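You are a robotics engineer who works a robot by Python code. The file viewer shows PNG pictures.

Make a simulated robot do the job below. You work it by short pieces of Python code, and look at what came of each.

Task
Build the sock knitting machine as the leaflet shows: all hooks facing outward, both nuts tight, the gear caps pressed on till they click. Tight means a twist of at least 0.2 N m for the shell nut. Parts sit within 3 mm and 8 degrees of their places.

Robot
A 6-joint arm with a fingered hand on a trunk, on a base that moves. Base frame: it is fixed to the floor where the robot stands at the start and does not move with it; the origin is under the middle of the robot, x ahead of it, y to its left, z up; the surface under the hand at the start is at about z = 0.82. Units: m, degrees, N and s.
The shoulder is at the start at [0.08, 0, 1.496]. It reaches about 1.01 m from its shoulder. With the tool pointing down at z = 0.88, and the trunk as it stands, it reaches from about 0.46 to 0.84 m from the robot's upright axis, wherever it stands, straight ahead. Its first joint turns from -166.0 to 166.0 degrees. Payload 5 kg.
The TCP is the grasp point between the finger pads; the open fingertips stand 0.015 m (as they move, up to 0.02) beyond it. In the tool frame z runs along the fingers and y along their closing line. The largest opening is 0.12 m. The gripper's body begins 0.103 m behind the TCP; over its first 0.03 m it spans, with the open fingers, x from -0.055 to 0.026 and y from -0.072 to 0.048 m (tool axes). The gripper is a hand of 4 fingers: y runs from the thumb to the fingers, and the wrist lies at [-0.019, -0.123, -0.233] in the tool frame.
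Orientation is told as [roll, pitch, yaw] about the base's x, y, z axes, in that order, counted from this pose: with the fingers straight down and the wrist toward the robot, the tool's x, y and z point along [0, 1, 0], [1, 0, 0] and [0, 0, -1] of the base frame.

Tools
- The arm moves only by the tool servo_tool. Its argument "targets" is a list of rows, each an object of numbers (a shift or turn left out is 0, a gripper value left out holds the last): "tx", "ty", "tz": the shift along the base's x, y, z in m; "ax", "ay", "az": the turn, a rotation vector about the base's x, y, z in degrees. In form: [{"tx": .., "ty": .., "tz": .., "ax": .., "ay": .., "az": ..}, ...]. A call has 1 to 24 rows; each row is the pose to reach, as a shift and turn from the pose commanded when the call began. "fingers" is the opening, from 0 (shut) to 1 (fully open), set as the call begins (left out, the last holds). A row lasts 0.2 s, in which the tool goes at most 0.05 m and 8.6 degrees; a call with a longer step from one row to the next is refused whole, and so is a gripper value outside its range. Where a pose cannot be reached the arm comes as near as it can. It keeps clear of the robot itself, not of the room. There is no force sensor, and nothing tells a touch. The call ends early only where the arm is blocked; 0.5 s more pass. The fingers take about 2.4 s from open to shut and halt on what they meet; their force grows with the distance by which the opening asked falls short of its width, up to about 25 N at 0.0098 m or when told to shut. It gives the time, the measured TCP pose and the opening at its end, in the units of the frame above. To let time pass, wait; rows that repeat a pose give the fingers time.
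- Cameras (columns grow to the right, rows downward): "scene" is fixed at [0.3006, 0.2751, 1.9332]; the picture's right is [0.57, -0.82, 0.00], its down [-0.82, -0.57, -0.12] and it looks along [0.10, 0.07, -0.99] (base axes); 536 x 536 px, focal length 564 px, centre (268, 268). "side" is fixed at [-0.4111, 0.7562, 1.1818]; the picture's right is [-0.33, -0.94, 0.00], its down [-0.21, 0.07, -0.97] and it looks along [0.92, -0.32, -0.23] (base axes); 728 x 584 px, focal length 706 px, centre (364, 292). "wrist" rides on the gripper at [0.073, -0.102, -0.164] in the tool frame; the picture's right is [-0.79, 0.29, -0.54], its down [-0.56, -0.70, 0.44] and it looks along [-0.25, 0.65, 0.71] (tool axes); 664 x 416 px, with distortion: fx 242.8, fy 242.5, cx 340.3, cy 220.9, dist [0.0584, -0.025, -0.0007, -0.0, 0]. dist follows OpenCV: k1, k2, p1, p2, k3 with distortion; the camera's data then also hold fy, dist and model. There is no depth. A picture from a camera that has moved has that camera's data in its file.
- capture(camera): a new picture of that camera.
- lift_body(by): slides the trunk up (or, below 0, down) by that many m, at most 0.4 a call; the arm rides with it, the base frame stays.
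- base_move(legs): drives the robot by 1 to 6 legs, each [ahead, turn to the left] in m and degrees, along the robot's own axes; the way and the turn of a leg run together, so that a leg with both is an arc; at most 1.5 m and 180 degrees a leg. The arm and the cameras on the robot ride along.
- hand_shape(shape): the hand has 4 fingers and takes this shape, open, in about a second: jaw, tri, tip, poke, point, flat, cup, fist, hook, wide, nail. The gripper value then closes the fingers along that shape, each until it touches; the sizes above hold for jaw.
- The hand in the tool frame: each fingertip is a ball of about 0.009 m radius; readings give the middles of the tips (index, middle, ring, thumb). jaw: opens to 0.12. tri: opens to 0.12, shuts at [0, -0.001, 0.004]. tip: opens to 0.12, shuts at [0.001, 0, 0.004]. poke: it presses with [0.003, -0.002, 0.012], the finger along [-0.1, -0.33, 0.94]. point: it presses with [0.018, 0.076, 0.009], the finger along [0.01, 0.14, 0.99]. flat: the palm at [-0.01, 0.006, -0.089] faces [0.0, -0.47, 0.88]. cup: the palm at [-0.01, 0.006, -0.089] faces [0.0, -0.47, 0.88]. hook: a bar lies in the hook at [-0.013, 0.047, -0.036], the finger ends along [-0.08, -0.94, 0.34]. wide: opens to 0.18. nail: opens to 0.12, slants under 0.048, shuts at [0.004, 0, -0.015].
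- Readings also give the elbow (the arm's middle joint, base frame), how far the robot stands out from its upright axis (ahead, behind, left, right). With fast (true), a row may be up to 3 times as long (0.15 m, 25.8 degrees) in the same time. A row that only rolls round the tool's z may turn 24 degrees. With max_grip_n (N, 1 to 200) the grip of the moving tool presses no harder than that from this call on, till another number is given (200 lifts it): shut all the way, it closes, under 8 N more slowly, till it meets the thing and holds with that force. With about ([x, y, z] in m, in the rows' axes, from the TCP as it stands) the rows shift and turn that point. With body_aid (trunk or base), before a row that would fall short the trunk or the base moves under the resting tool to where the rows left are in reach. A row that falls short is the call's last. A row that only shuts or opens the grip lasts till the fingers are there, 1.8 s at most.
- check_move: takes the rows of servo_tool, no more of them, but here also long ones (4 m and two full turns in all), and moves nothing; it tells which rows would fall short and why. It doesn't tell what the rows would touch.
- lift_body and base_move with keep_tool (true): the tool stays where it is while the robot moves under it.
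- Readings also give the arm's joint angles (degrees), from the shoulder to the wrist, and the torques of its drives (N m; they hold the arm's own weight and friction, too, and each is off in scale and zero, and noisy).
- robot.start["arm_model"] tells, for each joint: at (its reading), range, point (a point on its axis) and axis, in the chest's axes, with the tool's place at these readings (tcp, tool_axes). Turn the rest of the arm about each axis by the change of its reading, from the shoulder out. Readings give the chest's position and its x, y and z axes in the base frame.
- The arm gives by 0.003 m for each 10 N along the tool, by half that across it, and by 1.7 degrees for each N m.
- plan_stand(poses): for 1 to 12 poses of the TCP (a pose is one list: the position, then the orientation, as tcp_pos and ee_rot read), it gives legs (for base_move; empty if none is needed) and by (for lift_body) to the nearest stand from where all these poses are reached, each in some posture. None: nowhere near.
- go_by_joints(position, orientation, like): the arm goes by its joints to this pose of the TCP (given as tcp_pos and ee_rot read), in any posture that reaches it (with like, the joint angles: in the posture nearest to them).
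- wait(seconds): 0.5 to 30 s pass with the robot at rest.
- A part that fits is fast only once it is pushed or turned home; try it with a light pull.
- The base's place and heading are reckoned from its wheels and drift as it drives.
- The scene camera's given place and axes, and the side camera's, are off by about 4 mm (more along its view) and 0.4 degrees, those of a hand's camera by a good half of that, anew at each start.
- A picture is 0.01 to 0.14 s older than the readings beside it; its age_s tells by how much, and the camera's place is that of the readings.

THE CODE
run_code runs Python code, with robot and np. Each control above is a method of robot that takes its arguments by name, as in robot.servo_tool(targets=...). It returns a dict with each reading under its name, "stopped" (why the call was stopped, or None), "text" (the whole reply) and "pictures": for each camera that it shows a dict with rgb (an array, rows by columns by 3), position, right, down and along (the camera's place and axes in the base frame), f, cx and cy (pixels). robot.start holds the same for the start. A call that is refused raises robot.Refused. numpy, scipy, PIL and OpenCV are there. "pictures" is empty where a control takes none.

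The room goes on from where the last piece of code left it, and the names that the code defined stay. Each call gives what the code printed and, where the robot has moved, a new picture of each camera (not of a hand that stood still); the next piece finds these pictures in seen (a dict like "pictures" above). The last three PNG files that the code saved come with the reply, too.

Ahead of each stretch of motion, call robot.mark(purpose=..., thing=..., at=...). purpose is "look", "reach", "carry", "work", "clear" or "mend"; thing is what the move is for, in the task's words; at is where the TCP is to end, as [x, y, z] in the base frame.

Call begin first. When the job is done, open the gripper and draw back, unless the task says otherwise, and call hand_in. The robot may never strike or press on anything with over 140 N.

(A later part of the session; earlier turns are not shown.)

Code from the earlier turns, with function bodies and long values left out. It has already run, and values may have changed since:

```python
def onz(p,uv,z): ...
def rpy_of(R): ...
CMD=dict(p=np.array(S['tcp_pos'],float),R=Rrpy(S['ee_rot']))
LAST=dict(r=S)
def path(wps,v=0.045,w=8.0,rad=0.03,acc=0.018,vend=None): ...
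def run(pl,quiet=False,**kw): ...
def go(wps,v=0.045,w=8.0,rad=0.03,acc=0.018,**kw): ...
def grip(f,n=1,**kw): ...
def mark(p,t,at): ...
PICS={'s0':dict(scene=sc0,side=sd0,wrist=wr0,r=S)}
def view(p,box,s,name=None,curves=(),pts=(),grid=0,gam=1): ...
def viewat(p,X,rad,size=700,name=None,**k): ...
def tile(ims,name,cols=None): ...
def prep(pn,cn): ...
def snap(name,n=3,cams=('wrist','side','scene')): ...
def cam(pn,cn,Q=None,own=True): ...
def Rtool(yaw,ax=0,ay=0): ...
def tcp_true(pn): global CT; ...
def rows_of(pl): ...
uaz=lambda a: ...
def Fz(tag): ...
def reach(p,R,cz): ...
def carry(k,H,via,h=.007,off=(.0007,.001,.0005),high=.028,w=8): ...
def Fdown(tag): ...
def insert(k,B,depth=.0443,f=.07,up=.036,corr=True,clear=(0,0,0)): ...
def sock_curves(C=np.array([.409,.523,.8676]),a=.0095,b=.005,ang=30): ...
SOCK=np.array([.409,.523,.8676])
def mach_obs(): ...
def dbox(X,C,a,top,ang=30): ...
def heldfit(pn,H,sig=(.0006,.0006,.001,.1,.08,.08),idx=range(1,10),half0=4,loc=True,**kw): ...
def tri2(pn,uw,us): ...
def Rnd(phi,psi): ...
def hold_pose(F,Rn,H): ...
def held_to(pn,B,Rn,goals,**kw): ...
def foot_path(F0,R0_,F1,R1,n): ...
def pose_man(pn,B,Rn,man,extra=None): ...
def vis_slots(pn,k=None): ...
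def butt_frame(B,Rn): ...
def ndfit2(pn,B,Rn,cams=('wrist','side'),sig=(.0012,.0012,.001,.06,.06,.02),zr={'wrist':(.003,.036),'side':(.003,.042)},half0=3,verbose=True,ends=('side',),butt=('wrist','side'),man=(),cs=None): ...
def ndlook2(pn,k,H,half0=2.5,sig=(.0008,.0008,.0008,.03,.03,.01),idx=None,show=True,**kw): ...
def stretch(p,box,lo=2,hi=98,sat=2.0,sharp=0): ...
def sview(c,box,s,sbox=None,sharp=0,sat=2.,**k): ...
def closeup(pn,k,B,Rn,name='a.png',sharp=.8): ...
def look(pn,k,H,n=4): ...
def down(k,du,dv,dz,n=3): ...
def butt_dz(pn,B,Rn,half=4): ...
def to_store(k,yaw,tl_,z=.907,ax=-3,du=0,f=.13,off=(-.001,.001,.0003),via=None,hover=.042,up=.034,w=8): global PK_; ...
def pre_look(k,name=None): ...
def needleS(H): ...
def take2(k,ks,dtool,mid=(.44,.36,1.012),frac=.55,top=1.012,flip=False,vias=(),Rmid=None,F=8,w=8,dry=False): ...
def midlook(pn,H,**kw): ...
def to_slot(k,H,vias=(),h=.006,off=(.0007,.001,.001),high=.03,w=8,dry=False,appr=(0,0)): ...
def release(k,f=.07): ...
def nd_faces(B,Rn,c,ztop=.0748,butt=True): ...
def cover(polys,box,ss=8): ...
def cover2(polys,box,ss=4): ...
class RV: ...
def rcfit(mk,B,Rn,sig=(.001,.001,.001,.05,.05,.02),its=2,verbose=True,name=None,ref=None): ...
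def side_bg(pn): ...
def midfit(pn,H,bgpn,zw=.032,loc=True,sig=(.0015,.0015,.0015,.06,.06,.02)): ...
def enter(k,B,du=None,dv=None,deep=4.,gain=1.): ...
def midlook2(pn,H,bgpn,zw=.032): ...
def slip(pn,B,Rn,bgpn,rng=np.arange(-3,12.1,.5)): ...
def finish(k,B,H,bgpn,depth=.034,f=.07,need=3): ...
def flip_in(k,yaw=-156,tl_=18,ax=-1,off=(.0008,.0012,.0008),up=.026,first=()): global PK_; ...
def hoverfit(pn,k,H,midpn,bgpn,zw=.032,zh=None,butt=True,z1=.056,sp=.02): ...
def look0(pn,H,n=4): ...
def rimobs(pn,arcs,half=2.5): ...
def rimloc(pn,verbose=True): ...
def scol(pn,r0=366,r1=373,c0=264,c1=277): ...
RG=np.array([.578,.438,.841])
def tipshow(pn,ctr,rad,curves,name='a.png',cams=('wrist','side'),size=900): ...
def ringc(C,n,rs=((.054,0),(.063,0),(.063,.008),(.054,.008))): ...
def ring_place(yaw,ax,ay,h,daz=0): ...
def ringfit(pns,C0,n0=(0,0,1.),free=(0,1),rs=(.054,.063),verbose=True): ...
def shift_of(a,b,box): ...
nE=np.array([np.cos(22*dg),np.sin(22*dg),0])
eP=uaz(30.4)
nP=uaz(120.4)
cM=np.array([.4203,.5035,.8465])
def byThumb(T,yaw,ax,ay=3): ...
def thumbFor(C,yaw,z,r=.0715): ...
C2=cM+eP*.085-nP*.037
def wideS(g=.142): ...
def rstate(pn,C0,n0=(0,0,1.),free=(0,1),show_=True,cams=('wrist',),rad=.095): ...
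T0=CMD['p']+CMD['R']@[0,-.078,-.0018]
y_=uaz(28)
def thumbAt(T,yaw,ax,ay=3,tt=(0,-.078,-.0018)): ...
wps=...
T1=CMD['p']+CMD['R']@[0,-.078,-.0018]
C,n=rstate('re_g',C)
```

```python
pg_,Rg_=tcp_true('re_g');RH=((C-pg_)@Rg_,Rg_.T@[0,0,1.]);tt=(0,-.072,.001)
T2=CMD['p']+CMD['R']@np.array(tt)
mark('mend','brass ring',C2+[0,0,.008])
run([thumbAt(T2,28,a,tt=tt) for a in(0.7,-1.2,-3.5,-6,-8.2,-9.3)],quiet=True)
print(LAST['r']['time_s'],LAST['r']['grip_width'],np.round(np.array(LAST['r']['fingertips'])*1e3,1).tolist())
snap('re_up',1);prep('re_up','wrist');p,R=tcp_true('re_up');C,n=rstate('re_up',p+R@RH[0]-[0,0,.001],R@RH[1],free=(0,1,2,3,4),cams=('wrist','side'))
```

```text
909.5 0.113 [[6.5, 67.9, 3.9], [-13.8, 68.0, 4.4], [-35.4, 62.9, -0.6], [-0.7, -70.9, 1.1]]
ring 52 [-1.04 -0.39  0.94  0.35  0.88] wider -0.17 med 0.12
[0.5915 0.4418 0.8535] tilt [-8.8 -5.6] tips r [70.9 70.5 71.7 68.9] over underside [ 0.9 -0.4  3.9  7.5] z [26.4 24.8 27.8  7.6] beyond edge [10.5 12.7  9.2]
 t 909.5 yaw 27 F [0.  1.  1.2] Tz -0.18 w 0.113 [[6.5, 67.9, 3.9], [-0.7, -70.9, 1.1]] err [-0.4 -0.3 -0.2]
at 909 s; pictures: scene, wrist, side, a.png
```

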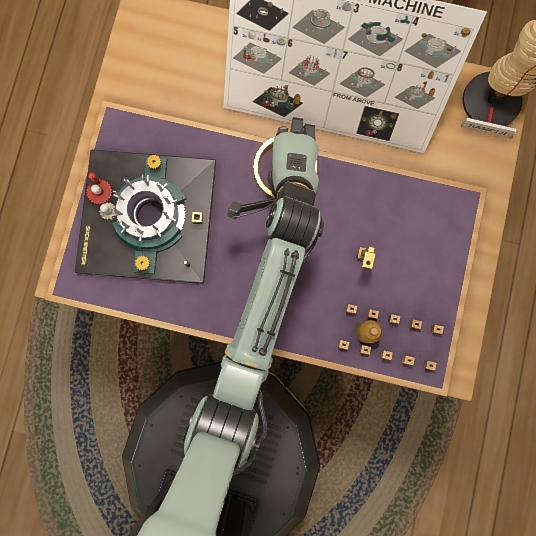

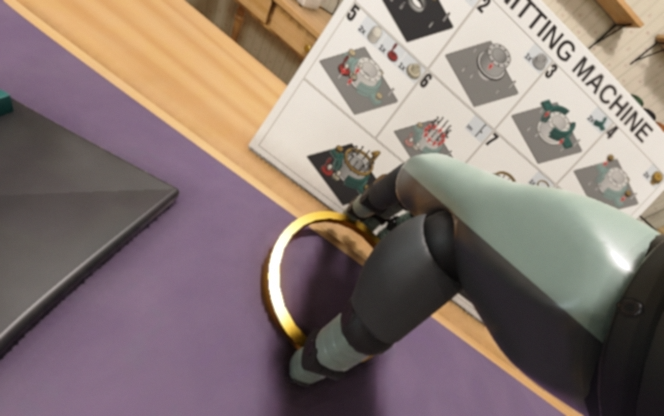

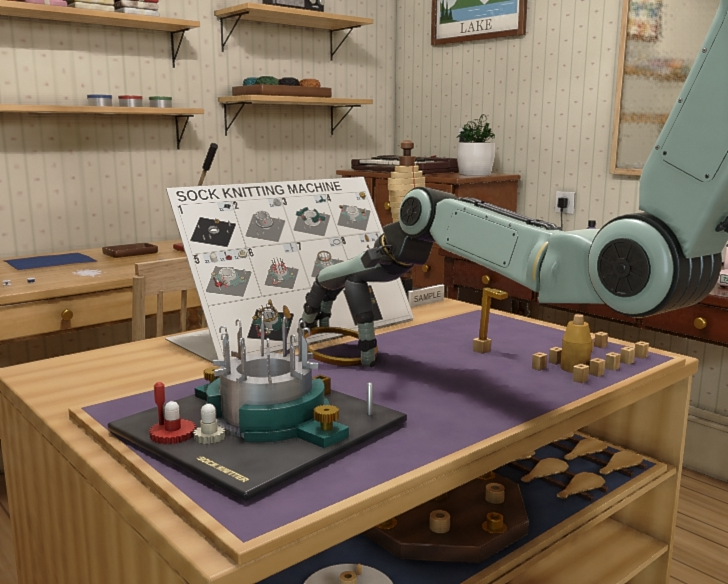

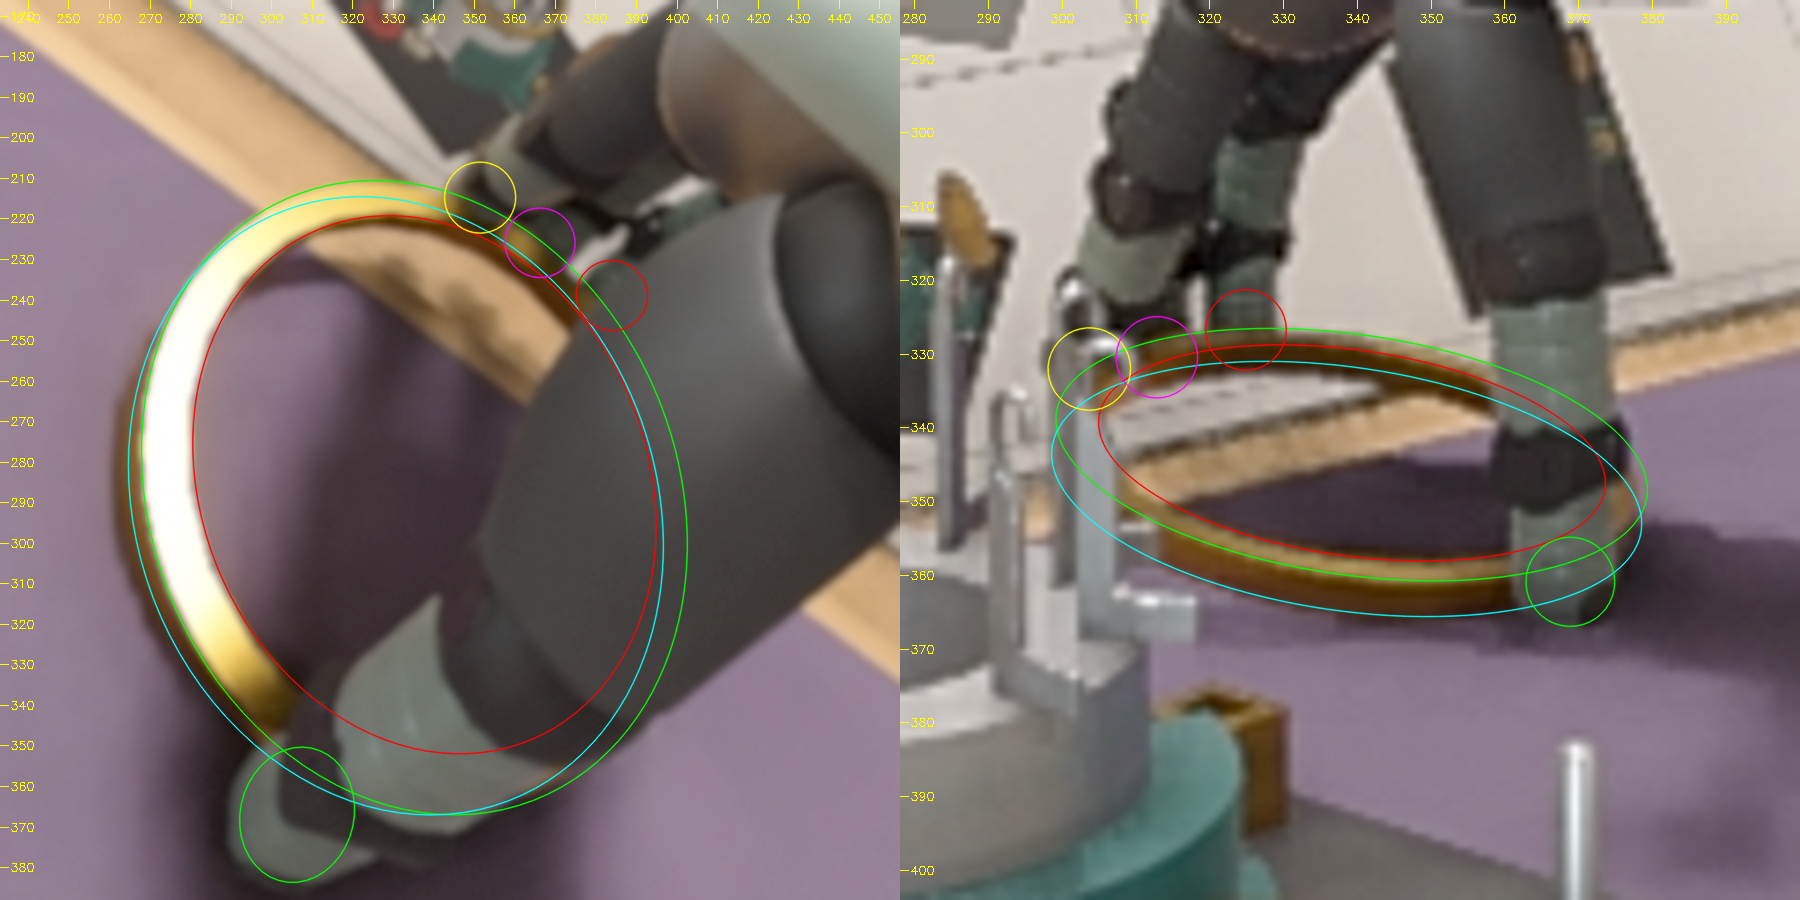

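```python
p,R=tcp_true('re_up');RH=((C-p)@R,R.T@n);FT_=np.array(LAST['r']['fingertips']);off=p-CMD['p'];dR=R@CMD['R'].T
T3=CMD['p']+CMD['R']@np.array(tt)
def on_plate(P): d=P-cM;s=d@eP;t=d@nP;return (abs(s)<.1235)&(t>0)
def ringclr(p_,R_):
    p_=p_+off;C_,n_=p_+R_@RH[0],R_@RH[1];U=np.vstack(ringc(C_,n_,((.054,.008),(.063,.008))));m=on_plate(U);F=p_+FT_@R_.T;mf=on_plate(F[:3]+nP*.006)
    return np.round(C_,4),round((U[:,2].min()-.833)*1e3,1),(round((U[m,2].min()-.8465)*1e3,1) if m.any() else None),(round((F[:3][mf,2].min()-.0083-.8465)*1e3,1) if mf.any() else None),round((np.linalg.norm((U-SOCK)[:,:2],axis=1).min()-.0134)*1e3)
pe,Re=thumbAt(T3,112,-9.8,tt=tt);Te=T3+np.r_[(C2-(pe+off+Re@RH[0]))[:2],.0007];print(T3,Te)
wps=[thumbAt(T3+(Te-T3)*s,28+84*f_,-9.3-.5*min(1,3*s),tt=tt)+(.012,) for s,f_ in((.12,.2),(.3,.45),(.55,.72),(.8,.92),(1,1))]
pl=path(wps,rad=.01,w=6)
for p_,R_ in pl: print(np.round(rpy_of(R_)),ringclr(p_,R_),round(((p_+R_@np.array(tt))[2]-T3[2])*1e3,1),np.round(reach(p_,R_,1.431)[::2],2))
print(robot.check_move(targets=rows_of(pl))['text'][:200])
```

```text
[0.53   0.4167 0.8408] [0.5343 0.4512 0.8415]
[ 3. -9. 30.] (array([0.59  , 0.4448, 0.8536]), np.float64(0.7), None, None, 122) 0.0 [60.5   0.62]
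[ 3. -9. 35.] (array([0.5869, 0.4514, 0.8537]), np.float64(0.7), None, None, 116) 0.0 [59.07  0.62]
[ 3. -9. 41.] (array([0.5833, 0.4586, 0.8538]), np.float64(0.7), None, None, 110) 0.1 [57.1   0.63]
[  3. -10.  47.] (array([0.5791, 0.4653, 0.8539]), np.float64(0.8), None, None, 104) 0.1 [54.74  0.63]
[  3. -10.  53.] (array([0.5742, 0.4715, 0.854 ]), np.float64(0.8), None, None, 97) 0.1 [52.07  0.64]
[  3. -10.  59.] (array([0.5691, 0.4776, 0.8541]), np.float64(0.9), None, None, 90) 0.2 [49.22  0.65]
[  3. -10.  64.] (array([0.5636, 0.4834, 0.8542]), np.float64(0.9), None, None, 83) 0.2 [46.24  0.65]
[  3. -10.  70.] (array([0.5578, 0.4883, 0.8543]), np.float64(1.0), None, None, 77) 0.2 [43.12  0.66]
[  3. -10.  76.] (array([0.5516, 0.4926, 0.8544]), np.float64(1.0), None, None, 69) 0.3 [39.95  0.67]
[  3. -10.  82.] (array([0.5453, 0.4969, 0.8544]), np.float64(1.1), None, None, 62) 0.3 [36.84  0.68]
[  3. -10.  88.] (array([0.5388, 0.5009, 0.8545]), np.float64(1.1), np.float64(9.7), None, 55) 0.4 [33.81  0.69]
[  3. -10.  93.] (array([0.5325, 0.5041, 0.8546]), np.float64(1.2), np.float64(8.3), np.float64(6.9), 48) 0.4 [30.88  0.7 ]
[  3. -10.  99.] (array([0.526 , 0.5068, 0.8546]), np.float64(1.2), np.float64(7.8), np.float64(6.9), 41) 0.5 [28.09  0.71]
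[  3. -10. 105.] (array([0.5195, 0.5098, 0.8547]), np.float64(1.3), np.float64(7.4), np.float64(5.5), 34) 0.6 [25.55  0.71]
[  3. -10. 110.] (array([0.5144, 0.5132, 0.8548]), np.float64(1.4), np.float64(7.2), np.float64(5.6), 29) 0.7 [23.79  0.72]
[  3. -10. 112.] (array([0.5123, 0.5146, 0.8548]), np.float64(1.4), np.float64(7.1), np.float64(5.6), 27) 0.7 [23.18  0.73]
every row is in reach
fingertips at the last pose, as now bent (base frame): [[0.476, 0.576, 0.862], [0.496, 0.584, 0.86], [0.518, 0.586, 0.863], [0.533, 0.451, 0.841]]
at 909 s; pictures: scene, wrist, side
```

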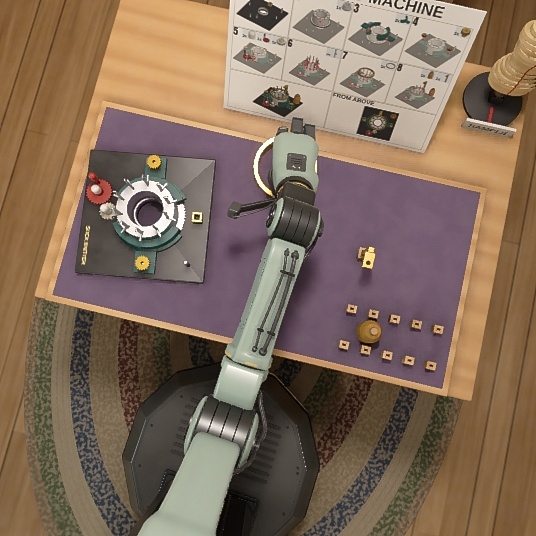

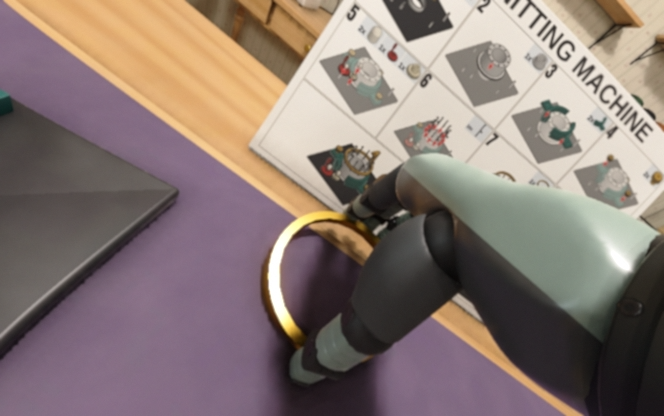

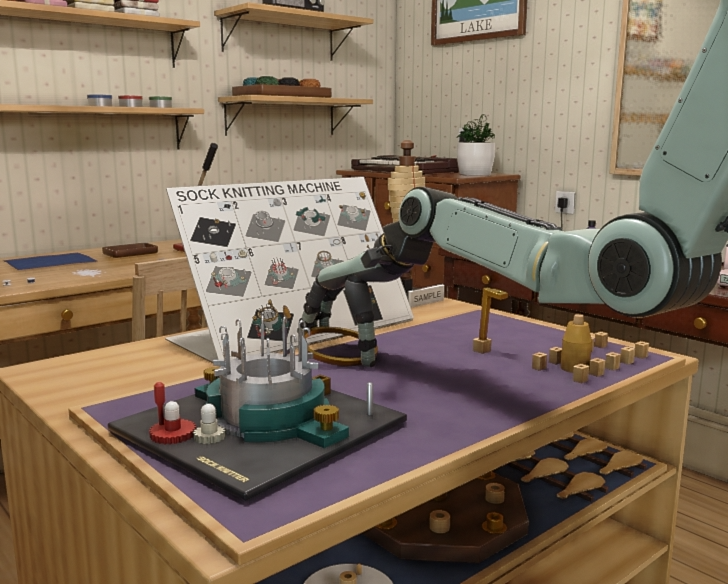

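```python
import inspect
for p_,R_ in pl: print(np.round(p_,4),np.round(rpy_of(R_),1),ringclr(p_,R_))
C0,n0=rstate('sw0',(0.5915,0.4418,0.8535),CMD['R']@RH[1],free=(0,1,2,3,4),cams=('wrist','side'))
```

```text
[0.5911 0.4527 0.8535] [ 3.  -9.3 30.2] (array([0.59  , 0.4448, 0.8536]), np.float64(0.7), None, None, 122)
[0.5874 0.4592 0.8536] [ 3.  -9.4 35.4] (array([0.5869, 0.4514, 0.8537]), np.float64(0.7), None, None, 116)
[0.5833 0.4663 0.8537] [ 3.  -9.4 41.2] (array([0.5833, 0.4586, 0.8538]), np.float64(0.7), None, None, 110)
[0.5785 0.4728 0.8538] [ 3.  -9.5 47. ] (array([0.5791, 0.4653, 0.8539]), np.float64(0.8), None, None, 104)
[0.5731 0.4788 0.8539] [ 3.  -9.6 52.8] (array([0.5742, 0.4715, 0.854 ]), np.float64(0.8), None, None, 97)
[0.5674 0.4846 0.8541] [ 3.  -9.7 58.6] (array([0.5691, 0.4776, 0.8541]), np.float64(0.9), None, None, 90)
[0.5615 0.49   0.8542] [ 3.  -9.7 64.4] (array([0.5636, 0.4834, 0.8542]), np.float64(0.9), None, None, 83)
[0.5553 0.4945 0.8543] [ 3.  -9.8 70.2] (array([0.5578, 0.4883, 0.8543]), np.float64(1.0), None, None, 77)
[0.5487 0.4984 0.8543] [ 3.  -9.8 76. ] (array([0.5516, 0.4926, 0.8544]), np.float64(1.0), None, None, 69)
[0.5421 0.5022 0.8544] [ 3.  -9.8 81.8] (array([0.5453, 0.4969, 0.8544]), np.float64(1.1), None, None, 62)
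[0.5353 0.5056 0.8544] [ 3.  -9.8 87.5] (array([0.5388, 0.5009, 0.8545]), np.float64(1.1), np.float64(9.7), None, 55)
[0.5287 0.5083 0.8545] [ 3.  -9.8 93.3] (array([0.5325, 0.5041, 0.8546]), np.float64(1.2), np.float64(8.3), np.float64(6.9), 48)
[0.522  0.5105 0.8546] [ 3.  -9.8 99.1] (array([0.526 , 0.5068, 0.8546]), np.float64(1.2), np.float64(7.8), np.float64(6.9), 41)
[0.5154 0.5129 0.8546] [  3.   -9.8 104.9] (array([0.5195, 0.5098, 0.8547]), np.float64(1.3), np.float64(7.4), np.float64(5.5), 34)
[0.5102 0.5158 0.8547] [  3.   -9.8 109.8] (array([0.5144, 0.5132, 0.8548]), np.float64(1.4), np.float64(7.2), np.float64(5.6), 29)
[0.5082 0.517  0.8548] [  3.   -9.8 111.7] (array([0.5123, 0.5146, 0.8548]), np.float64(1.4), np.float64(7.1), np.float64(5.6), 27)
ring 55 [-0.34 -0.27 -0.02 -0.22  0.61] wider -0.16 med 0.12
[0.5912 0.4415 0.8535] tilt [-8.7 -5.5] tips r [71.3 70.9 72.  68.5] over underside [ 1.  -0.3  4.   7.3] z [26.4 24.8 27.8  7.6] beyond edge [10.5 12.7  9.2]
 t 909.5 yaw 27 F [0.  1.  1.2] Tz -0.18 w 0.113 [[6.5, 67.9, 3.9], [-0.7, -70.9, 1.1]] err [-0.4 -0.3 -0.2]
at 909 s; pictures: a.png
```

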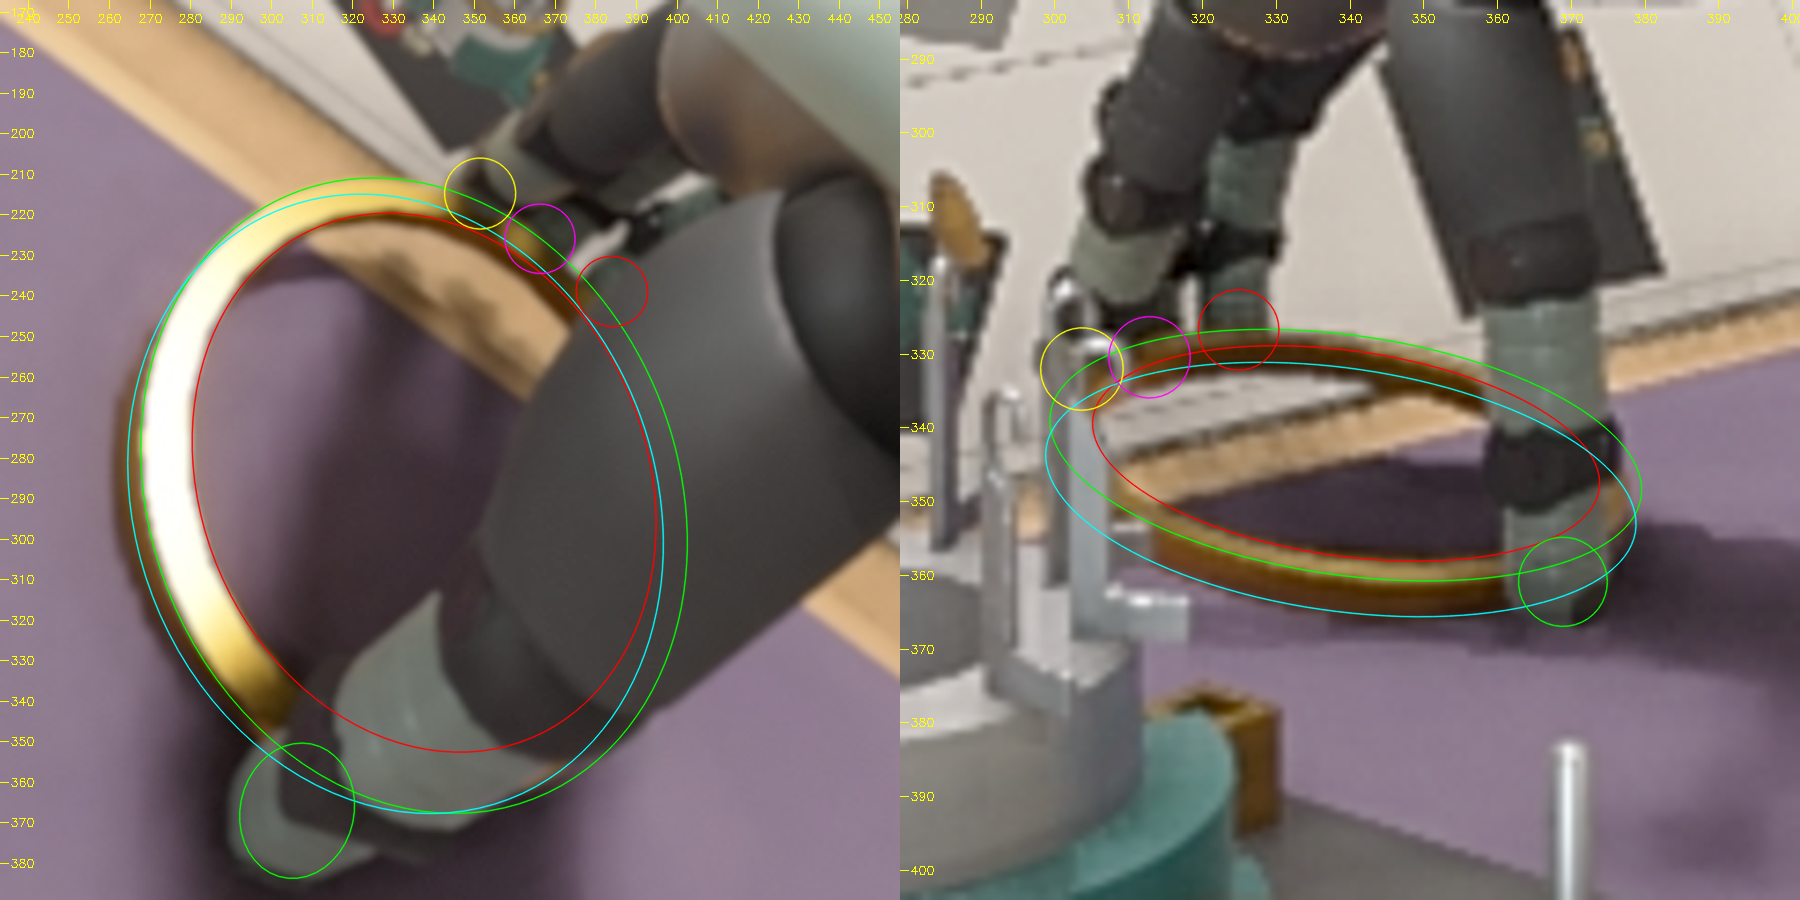

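```python
mark('mend','brass ring',pl[-1][0])
run(pl)
p_,R_=CMD['p']+off,CMD['R']
C1,n1=rstate('sw1',p_+R_@RH[0],R_@RH[1],free=(0,1,2,3,4),cams=('wrist','side'))
```

```text
t 913.2 tcp [0.5075, 0.5154, 0.8552] [3.1, -9.1, 111.6] err mm [-0.7 -1.6  0.4] deg [-0.67 -0.19 -0.13] w 0.1061 stop None
   q [1.6, 39.6, 0.0, 43.8, 45.4, -92.0, -96.8] tq [-0.96, 24.28, 1.21, 8.49, 1.82, -0.34, 0.09] chest [-0.0802, 0.1868, 1.4324]
ring 1 [-875.88  175.7   227.25   47.93   92.45] wider 0.0 med 0.0
[-0.3635  0.6903  1.0821] tilt [ 43.2 -30.2] tips r [393.  411.3 431.  342.1] over underside [792.9 805.3 813.5 897.1] z [27.8 26.4 30.6  9.1] beyond edge [-116.8  -94.7  -73.6]
 t 913.2 yaw 112 F [-0.2  1.2  1.3] Tz -0.07 w 0.1061 [[8.0, 61.5, 5.1], [0.5, -61.2, 4.0]] err [ 1.3 -1.1 -0.6]
at 913 s; pictures: scene, wrist, side, a.png
```

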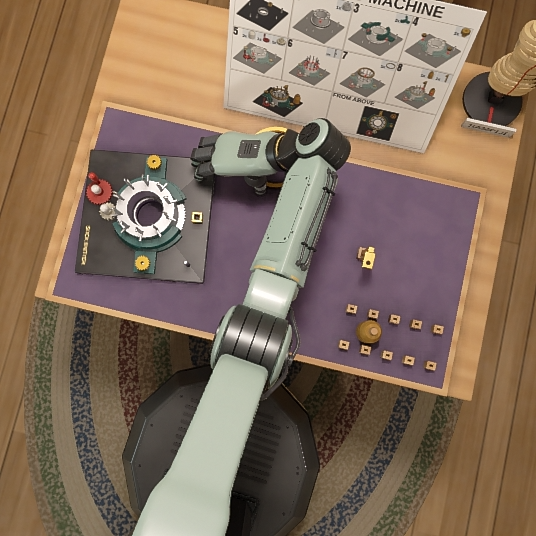

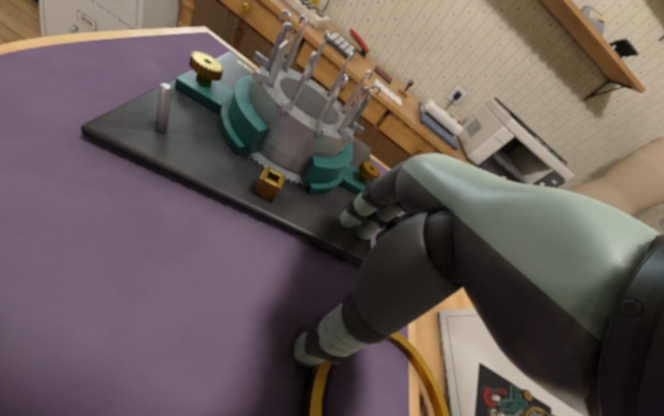

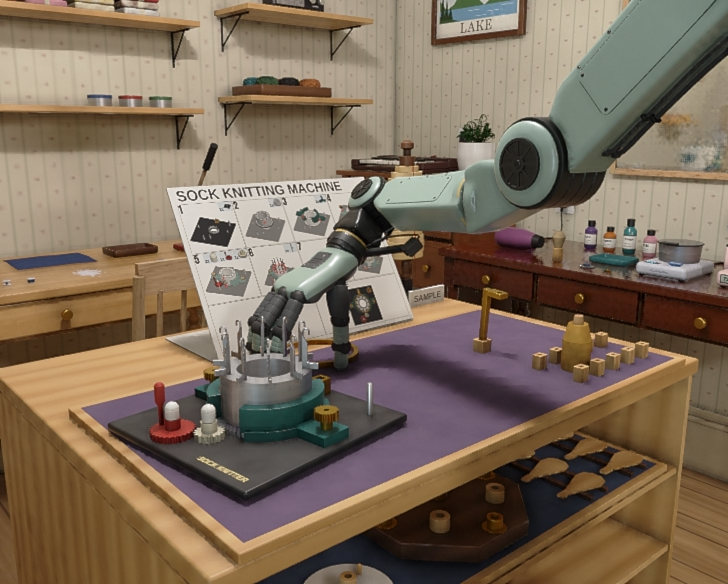

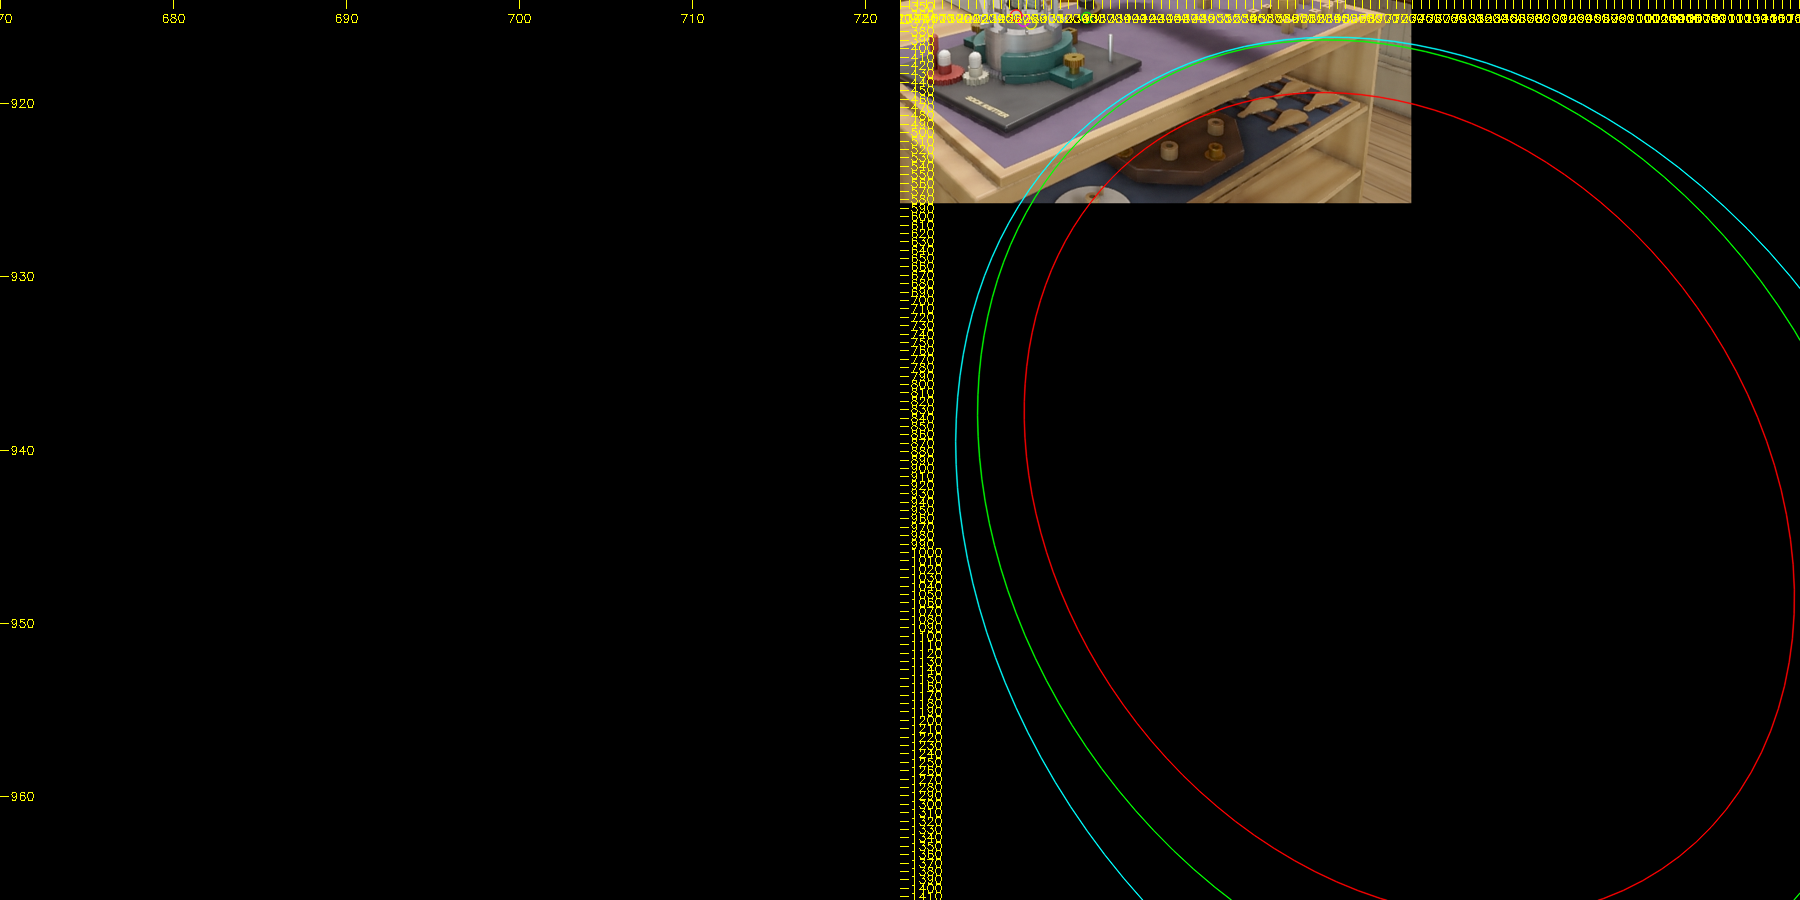

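```python
c=cam('sw1','wrist');s=cam('sw1','scene');d=cam('sw1','side')
print(onz(c,(312,405),.841),onz(c,(400,337),.841),onz(c,(443,400),.841),onz(s,(270,128),.841))
tile([view(c,(270,290,470,416),4.5,grid=10),view(s,(225,105,315,205),9,grid=10)],'a.png')
view(d,(280,320,380,385),16,'b.png',grid=10)
```

```text
[0.5503 0.4382 0.841 ] [0.5869 0.5298 0.841 ] [0.6415 0.5178 0.841 ] [0.6448 0.5161 0.841 ]
at 913 s; pictures: a.png, b.png
```

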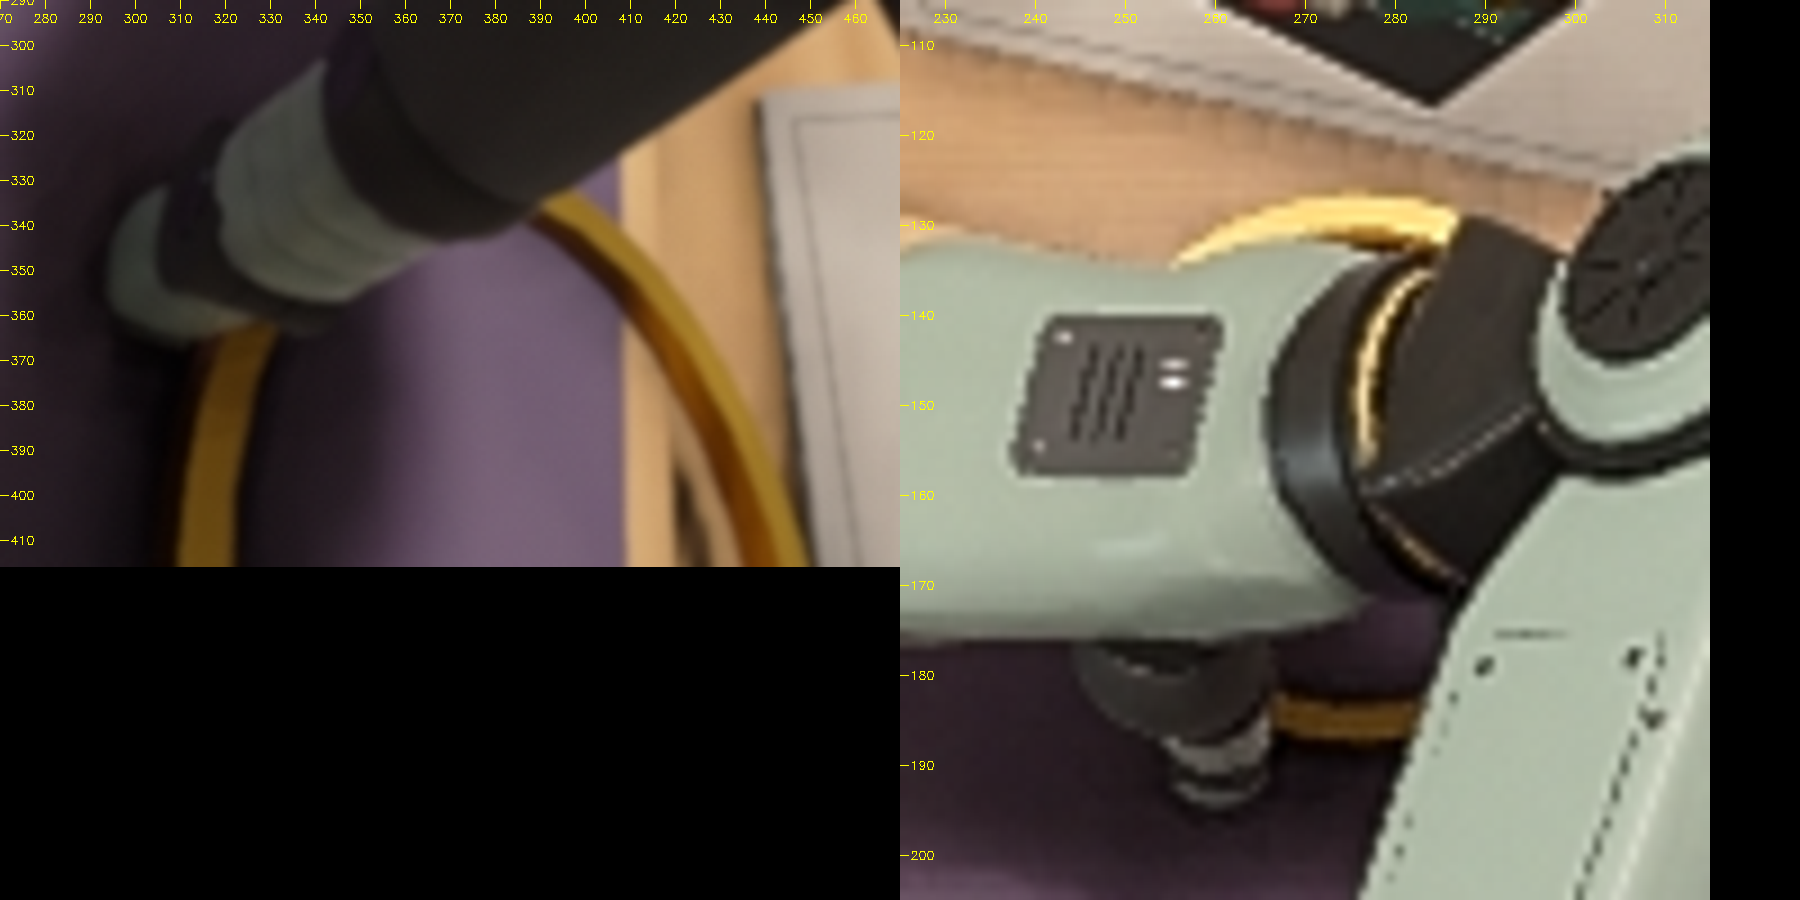

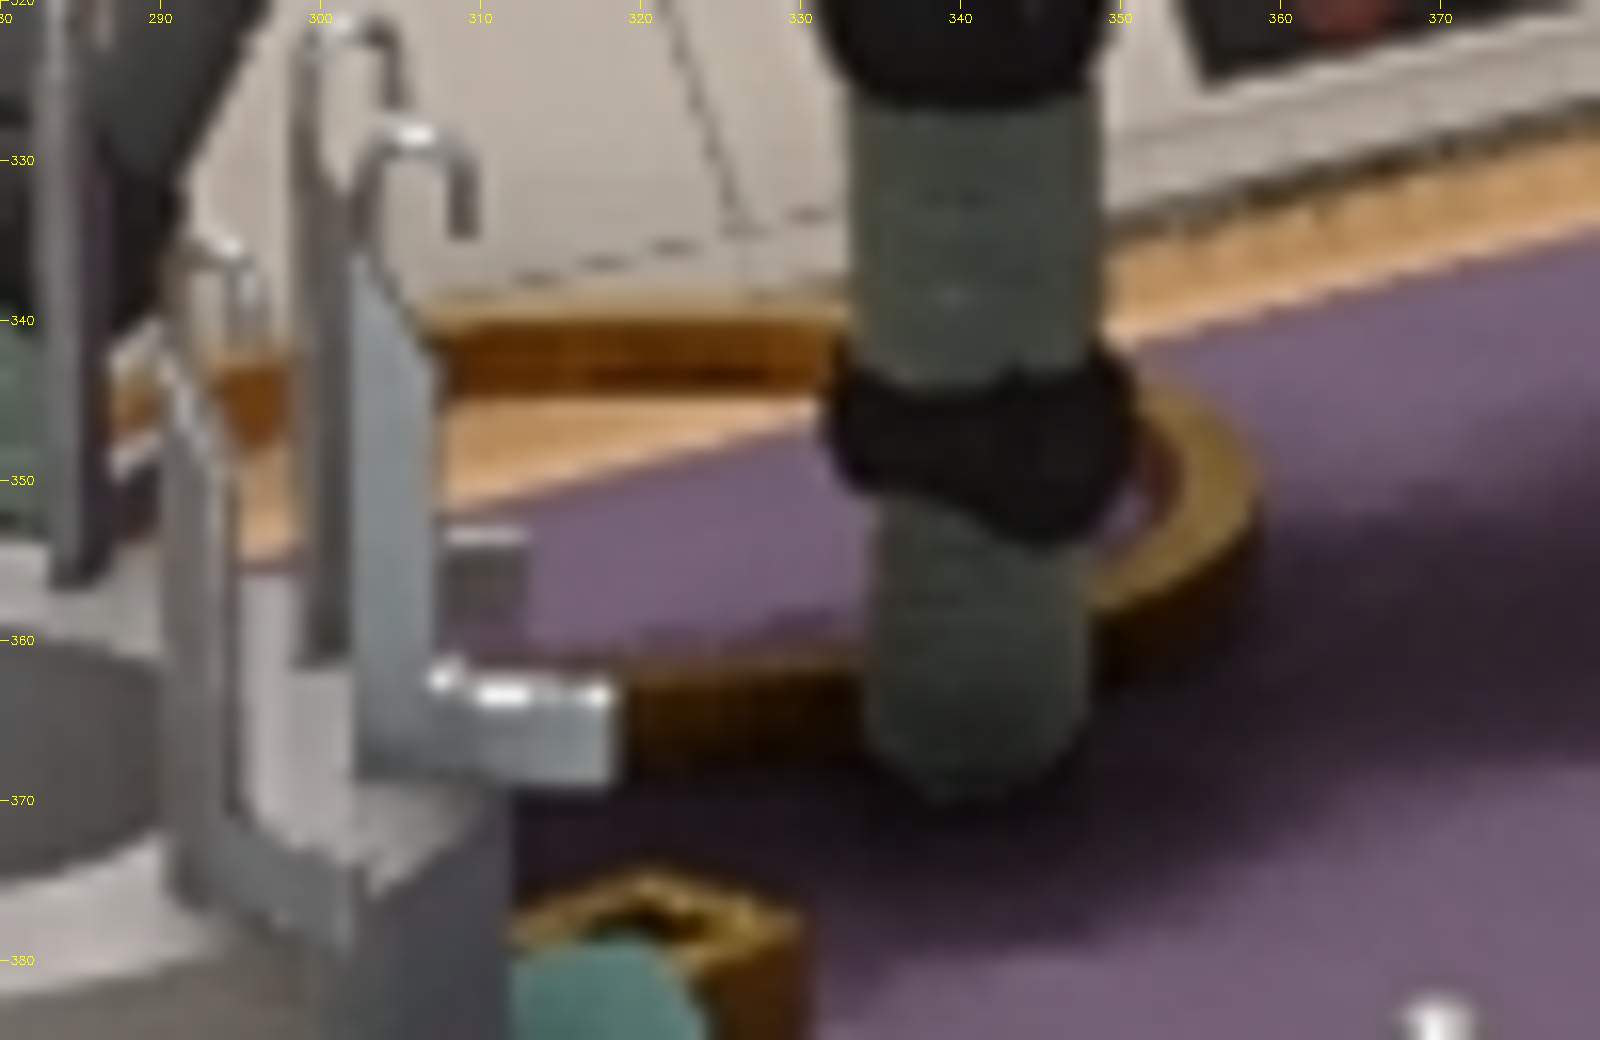

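```python
C1,n1=ringfit([('sw1','wrist'),('sw1','scene')],(0.602,0.472,.841),(0,0,1.),(0,1))
C1,n1=ringfit([('sw1','wrist'),('sw1','scene')],C1,(0,0,1.),(0,1))
print(C1,(C1-RG)@nE-.072)
tile([viewat(cam('sw1',cn),C1,.095,640,gam=.75,grid=10,curves=ringc(C1,n1)[:3]) for cn in ('wrist','side','scene')],'a.png')
```

```text
ring 12 [ 0.25 -0.41  0.    0.    0.  ] wider -0.02 med 0.05
ring 12 [ 0.01 -0.02  0.    0.    0.  ] wider -0.02 med 0.05
[0.6023 0.4716 0.841 ] -0.036931768053980525
at 913 s; pictures: a.png
```

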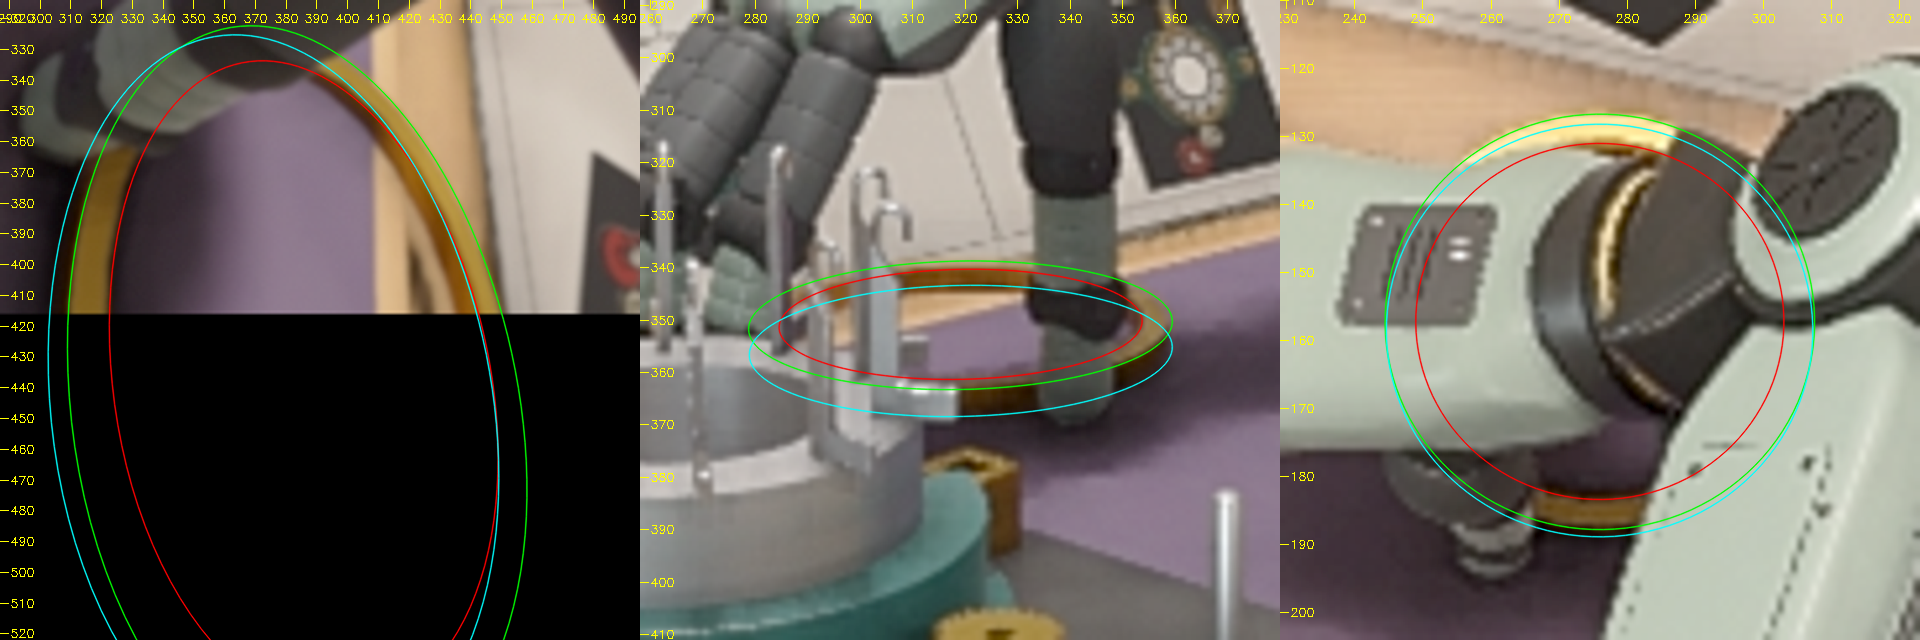

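```python
s=cam('sw1','scene');d=cam('sw1','side')
eE=np.array([-nE[1],nE[0],0]);E0=RG+nE*.072
def ea(P): P=np.array(P)-E0;return np.round([P@eE*1e3,P@nE*1e3,(P[2]+E0[2]-.833)*1e3],1)
print('ring',ea(C1),'corner',ea((.526,.5655,.8465)),ea((.399,.781,.8465)))
view(s,(90,0,330,190),7.5,'a.png',grid=10)
view(d,(140,170,440,400),6,'b.png',grid=10)
print(list(PICS)[-25:])
```

```text
ring [ 22.  -36.9   8. ] corner [137.7 -72.5  13.5] [ 385.1 -109.5   13.5]
['n10_o3', 'n10_i', 's4_d', 's4_done', 'rg0', 'rg_hov', 'rg_hov2', 'rg_pre', 'rg_pre2', 'rg_g', 'rg_l', 'rn_hov', 'rn_pre', 'rn_pre2', 'rn_g', 'rn_g2', 'rn_l', 'rn_l2', 're_hov', 're_pre', 're_pre2', 're_g', 're_up', 'sw0', 'sw1']
at 913 s; pictures: a.png, b.png
```

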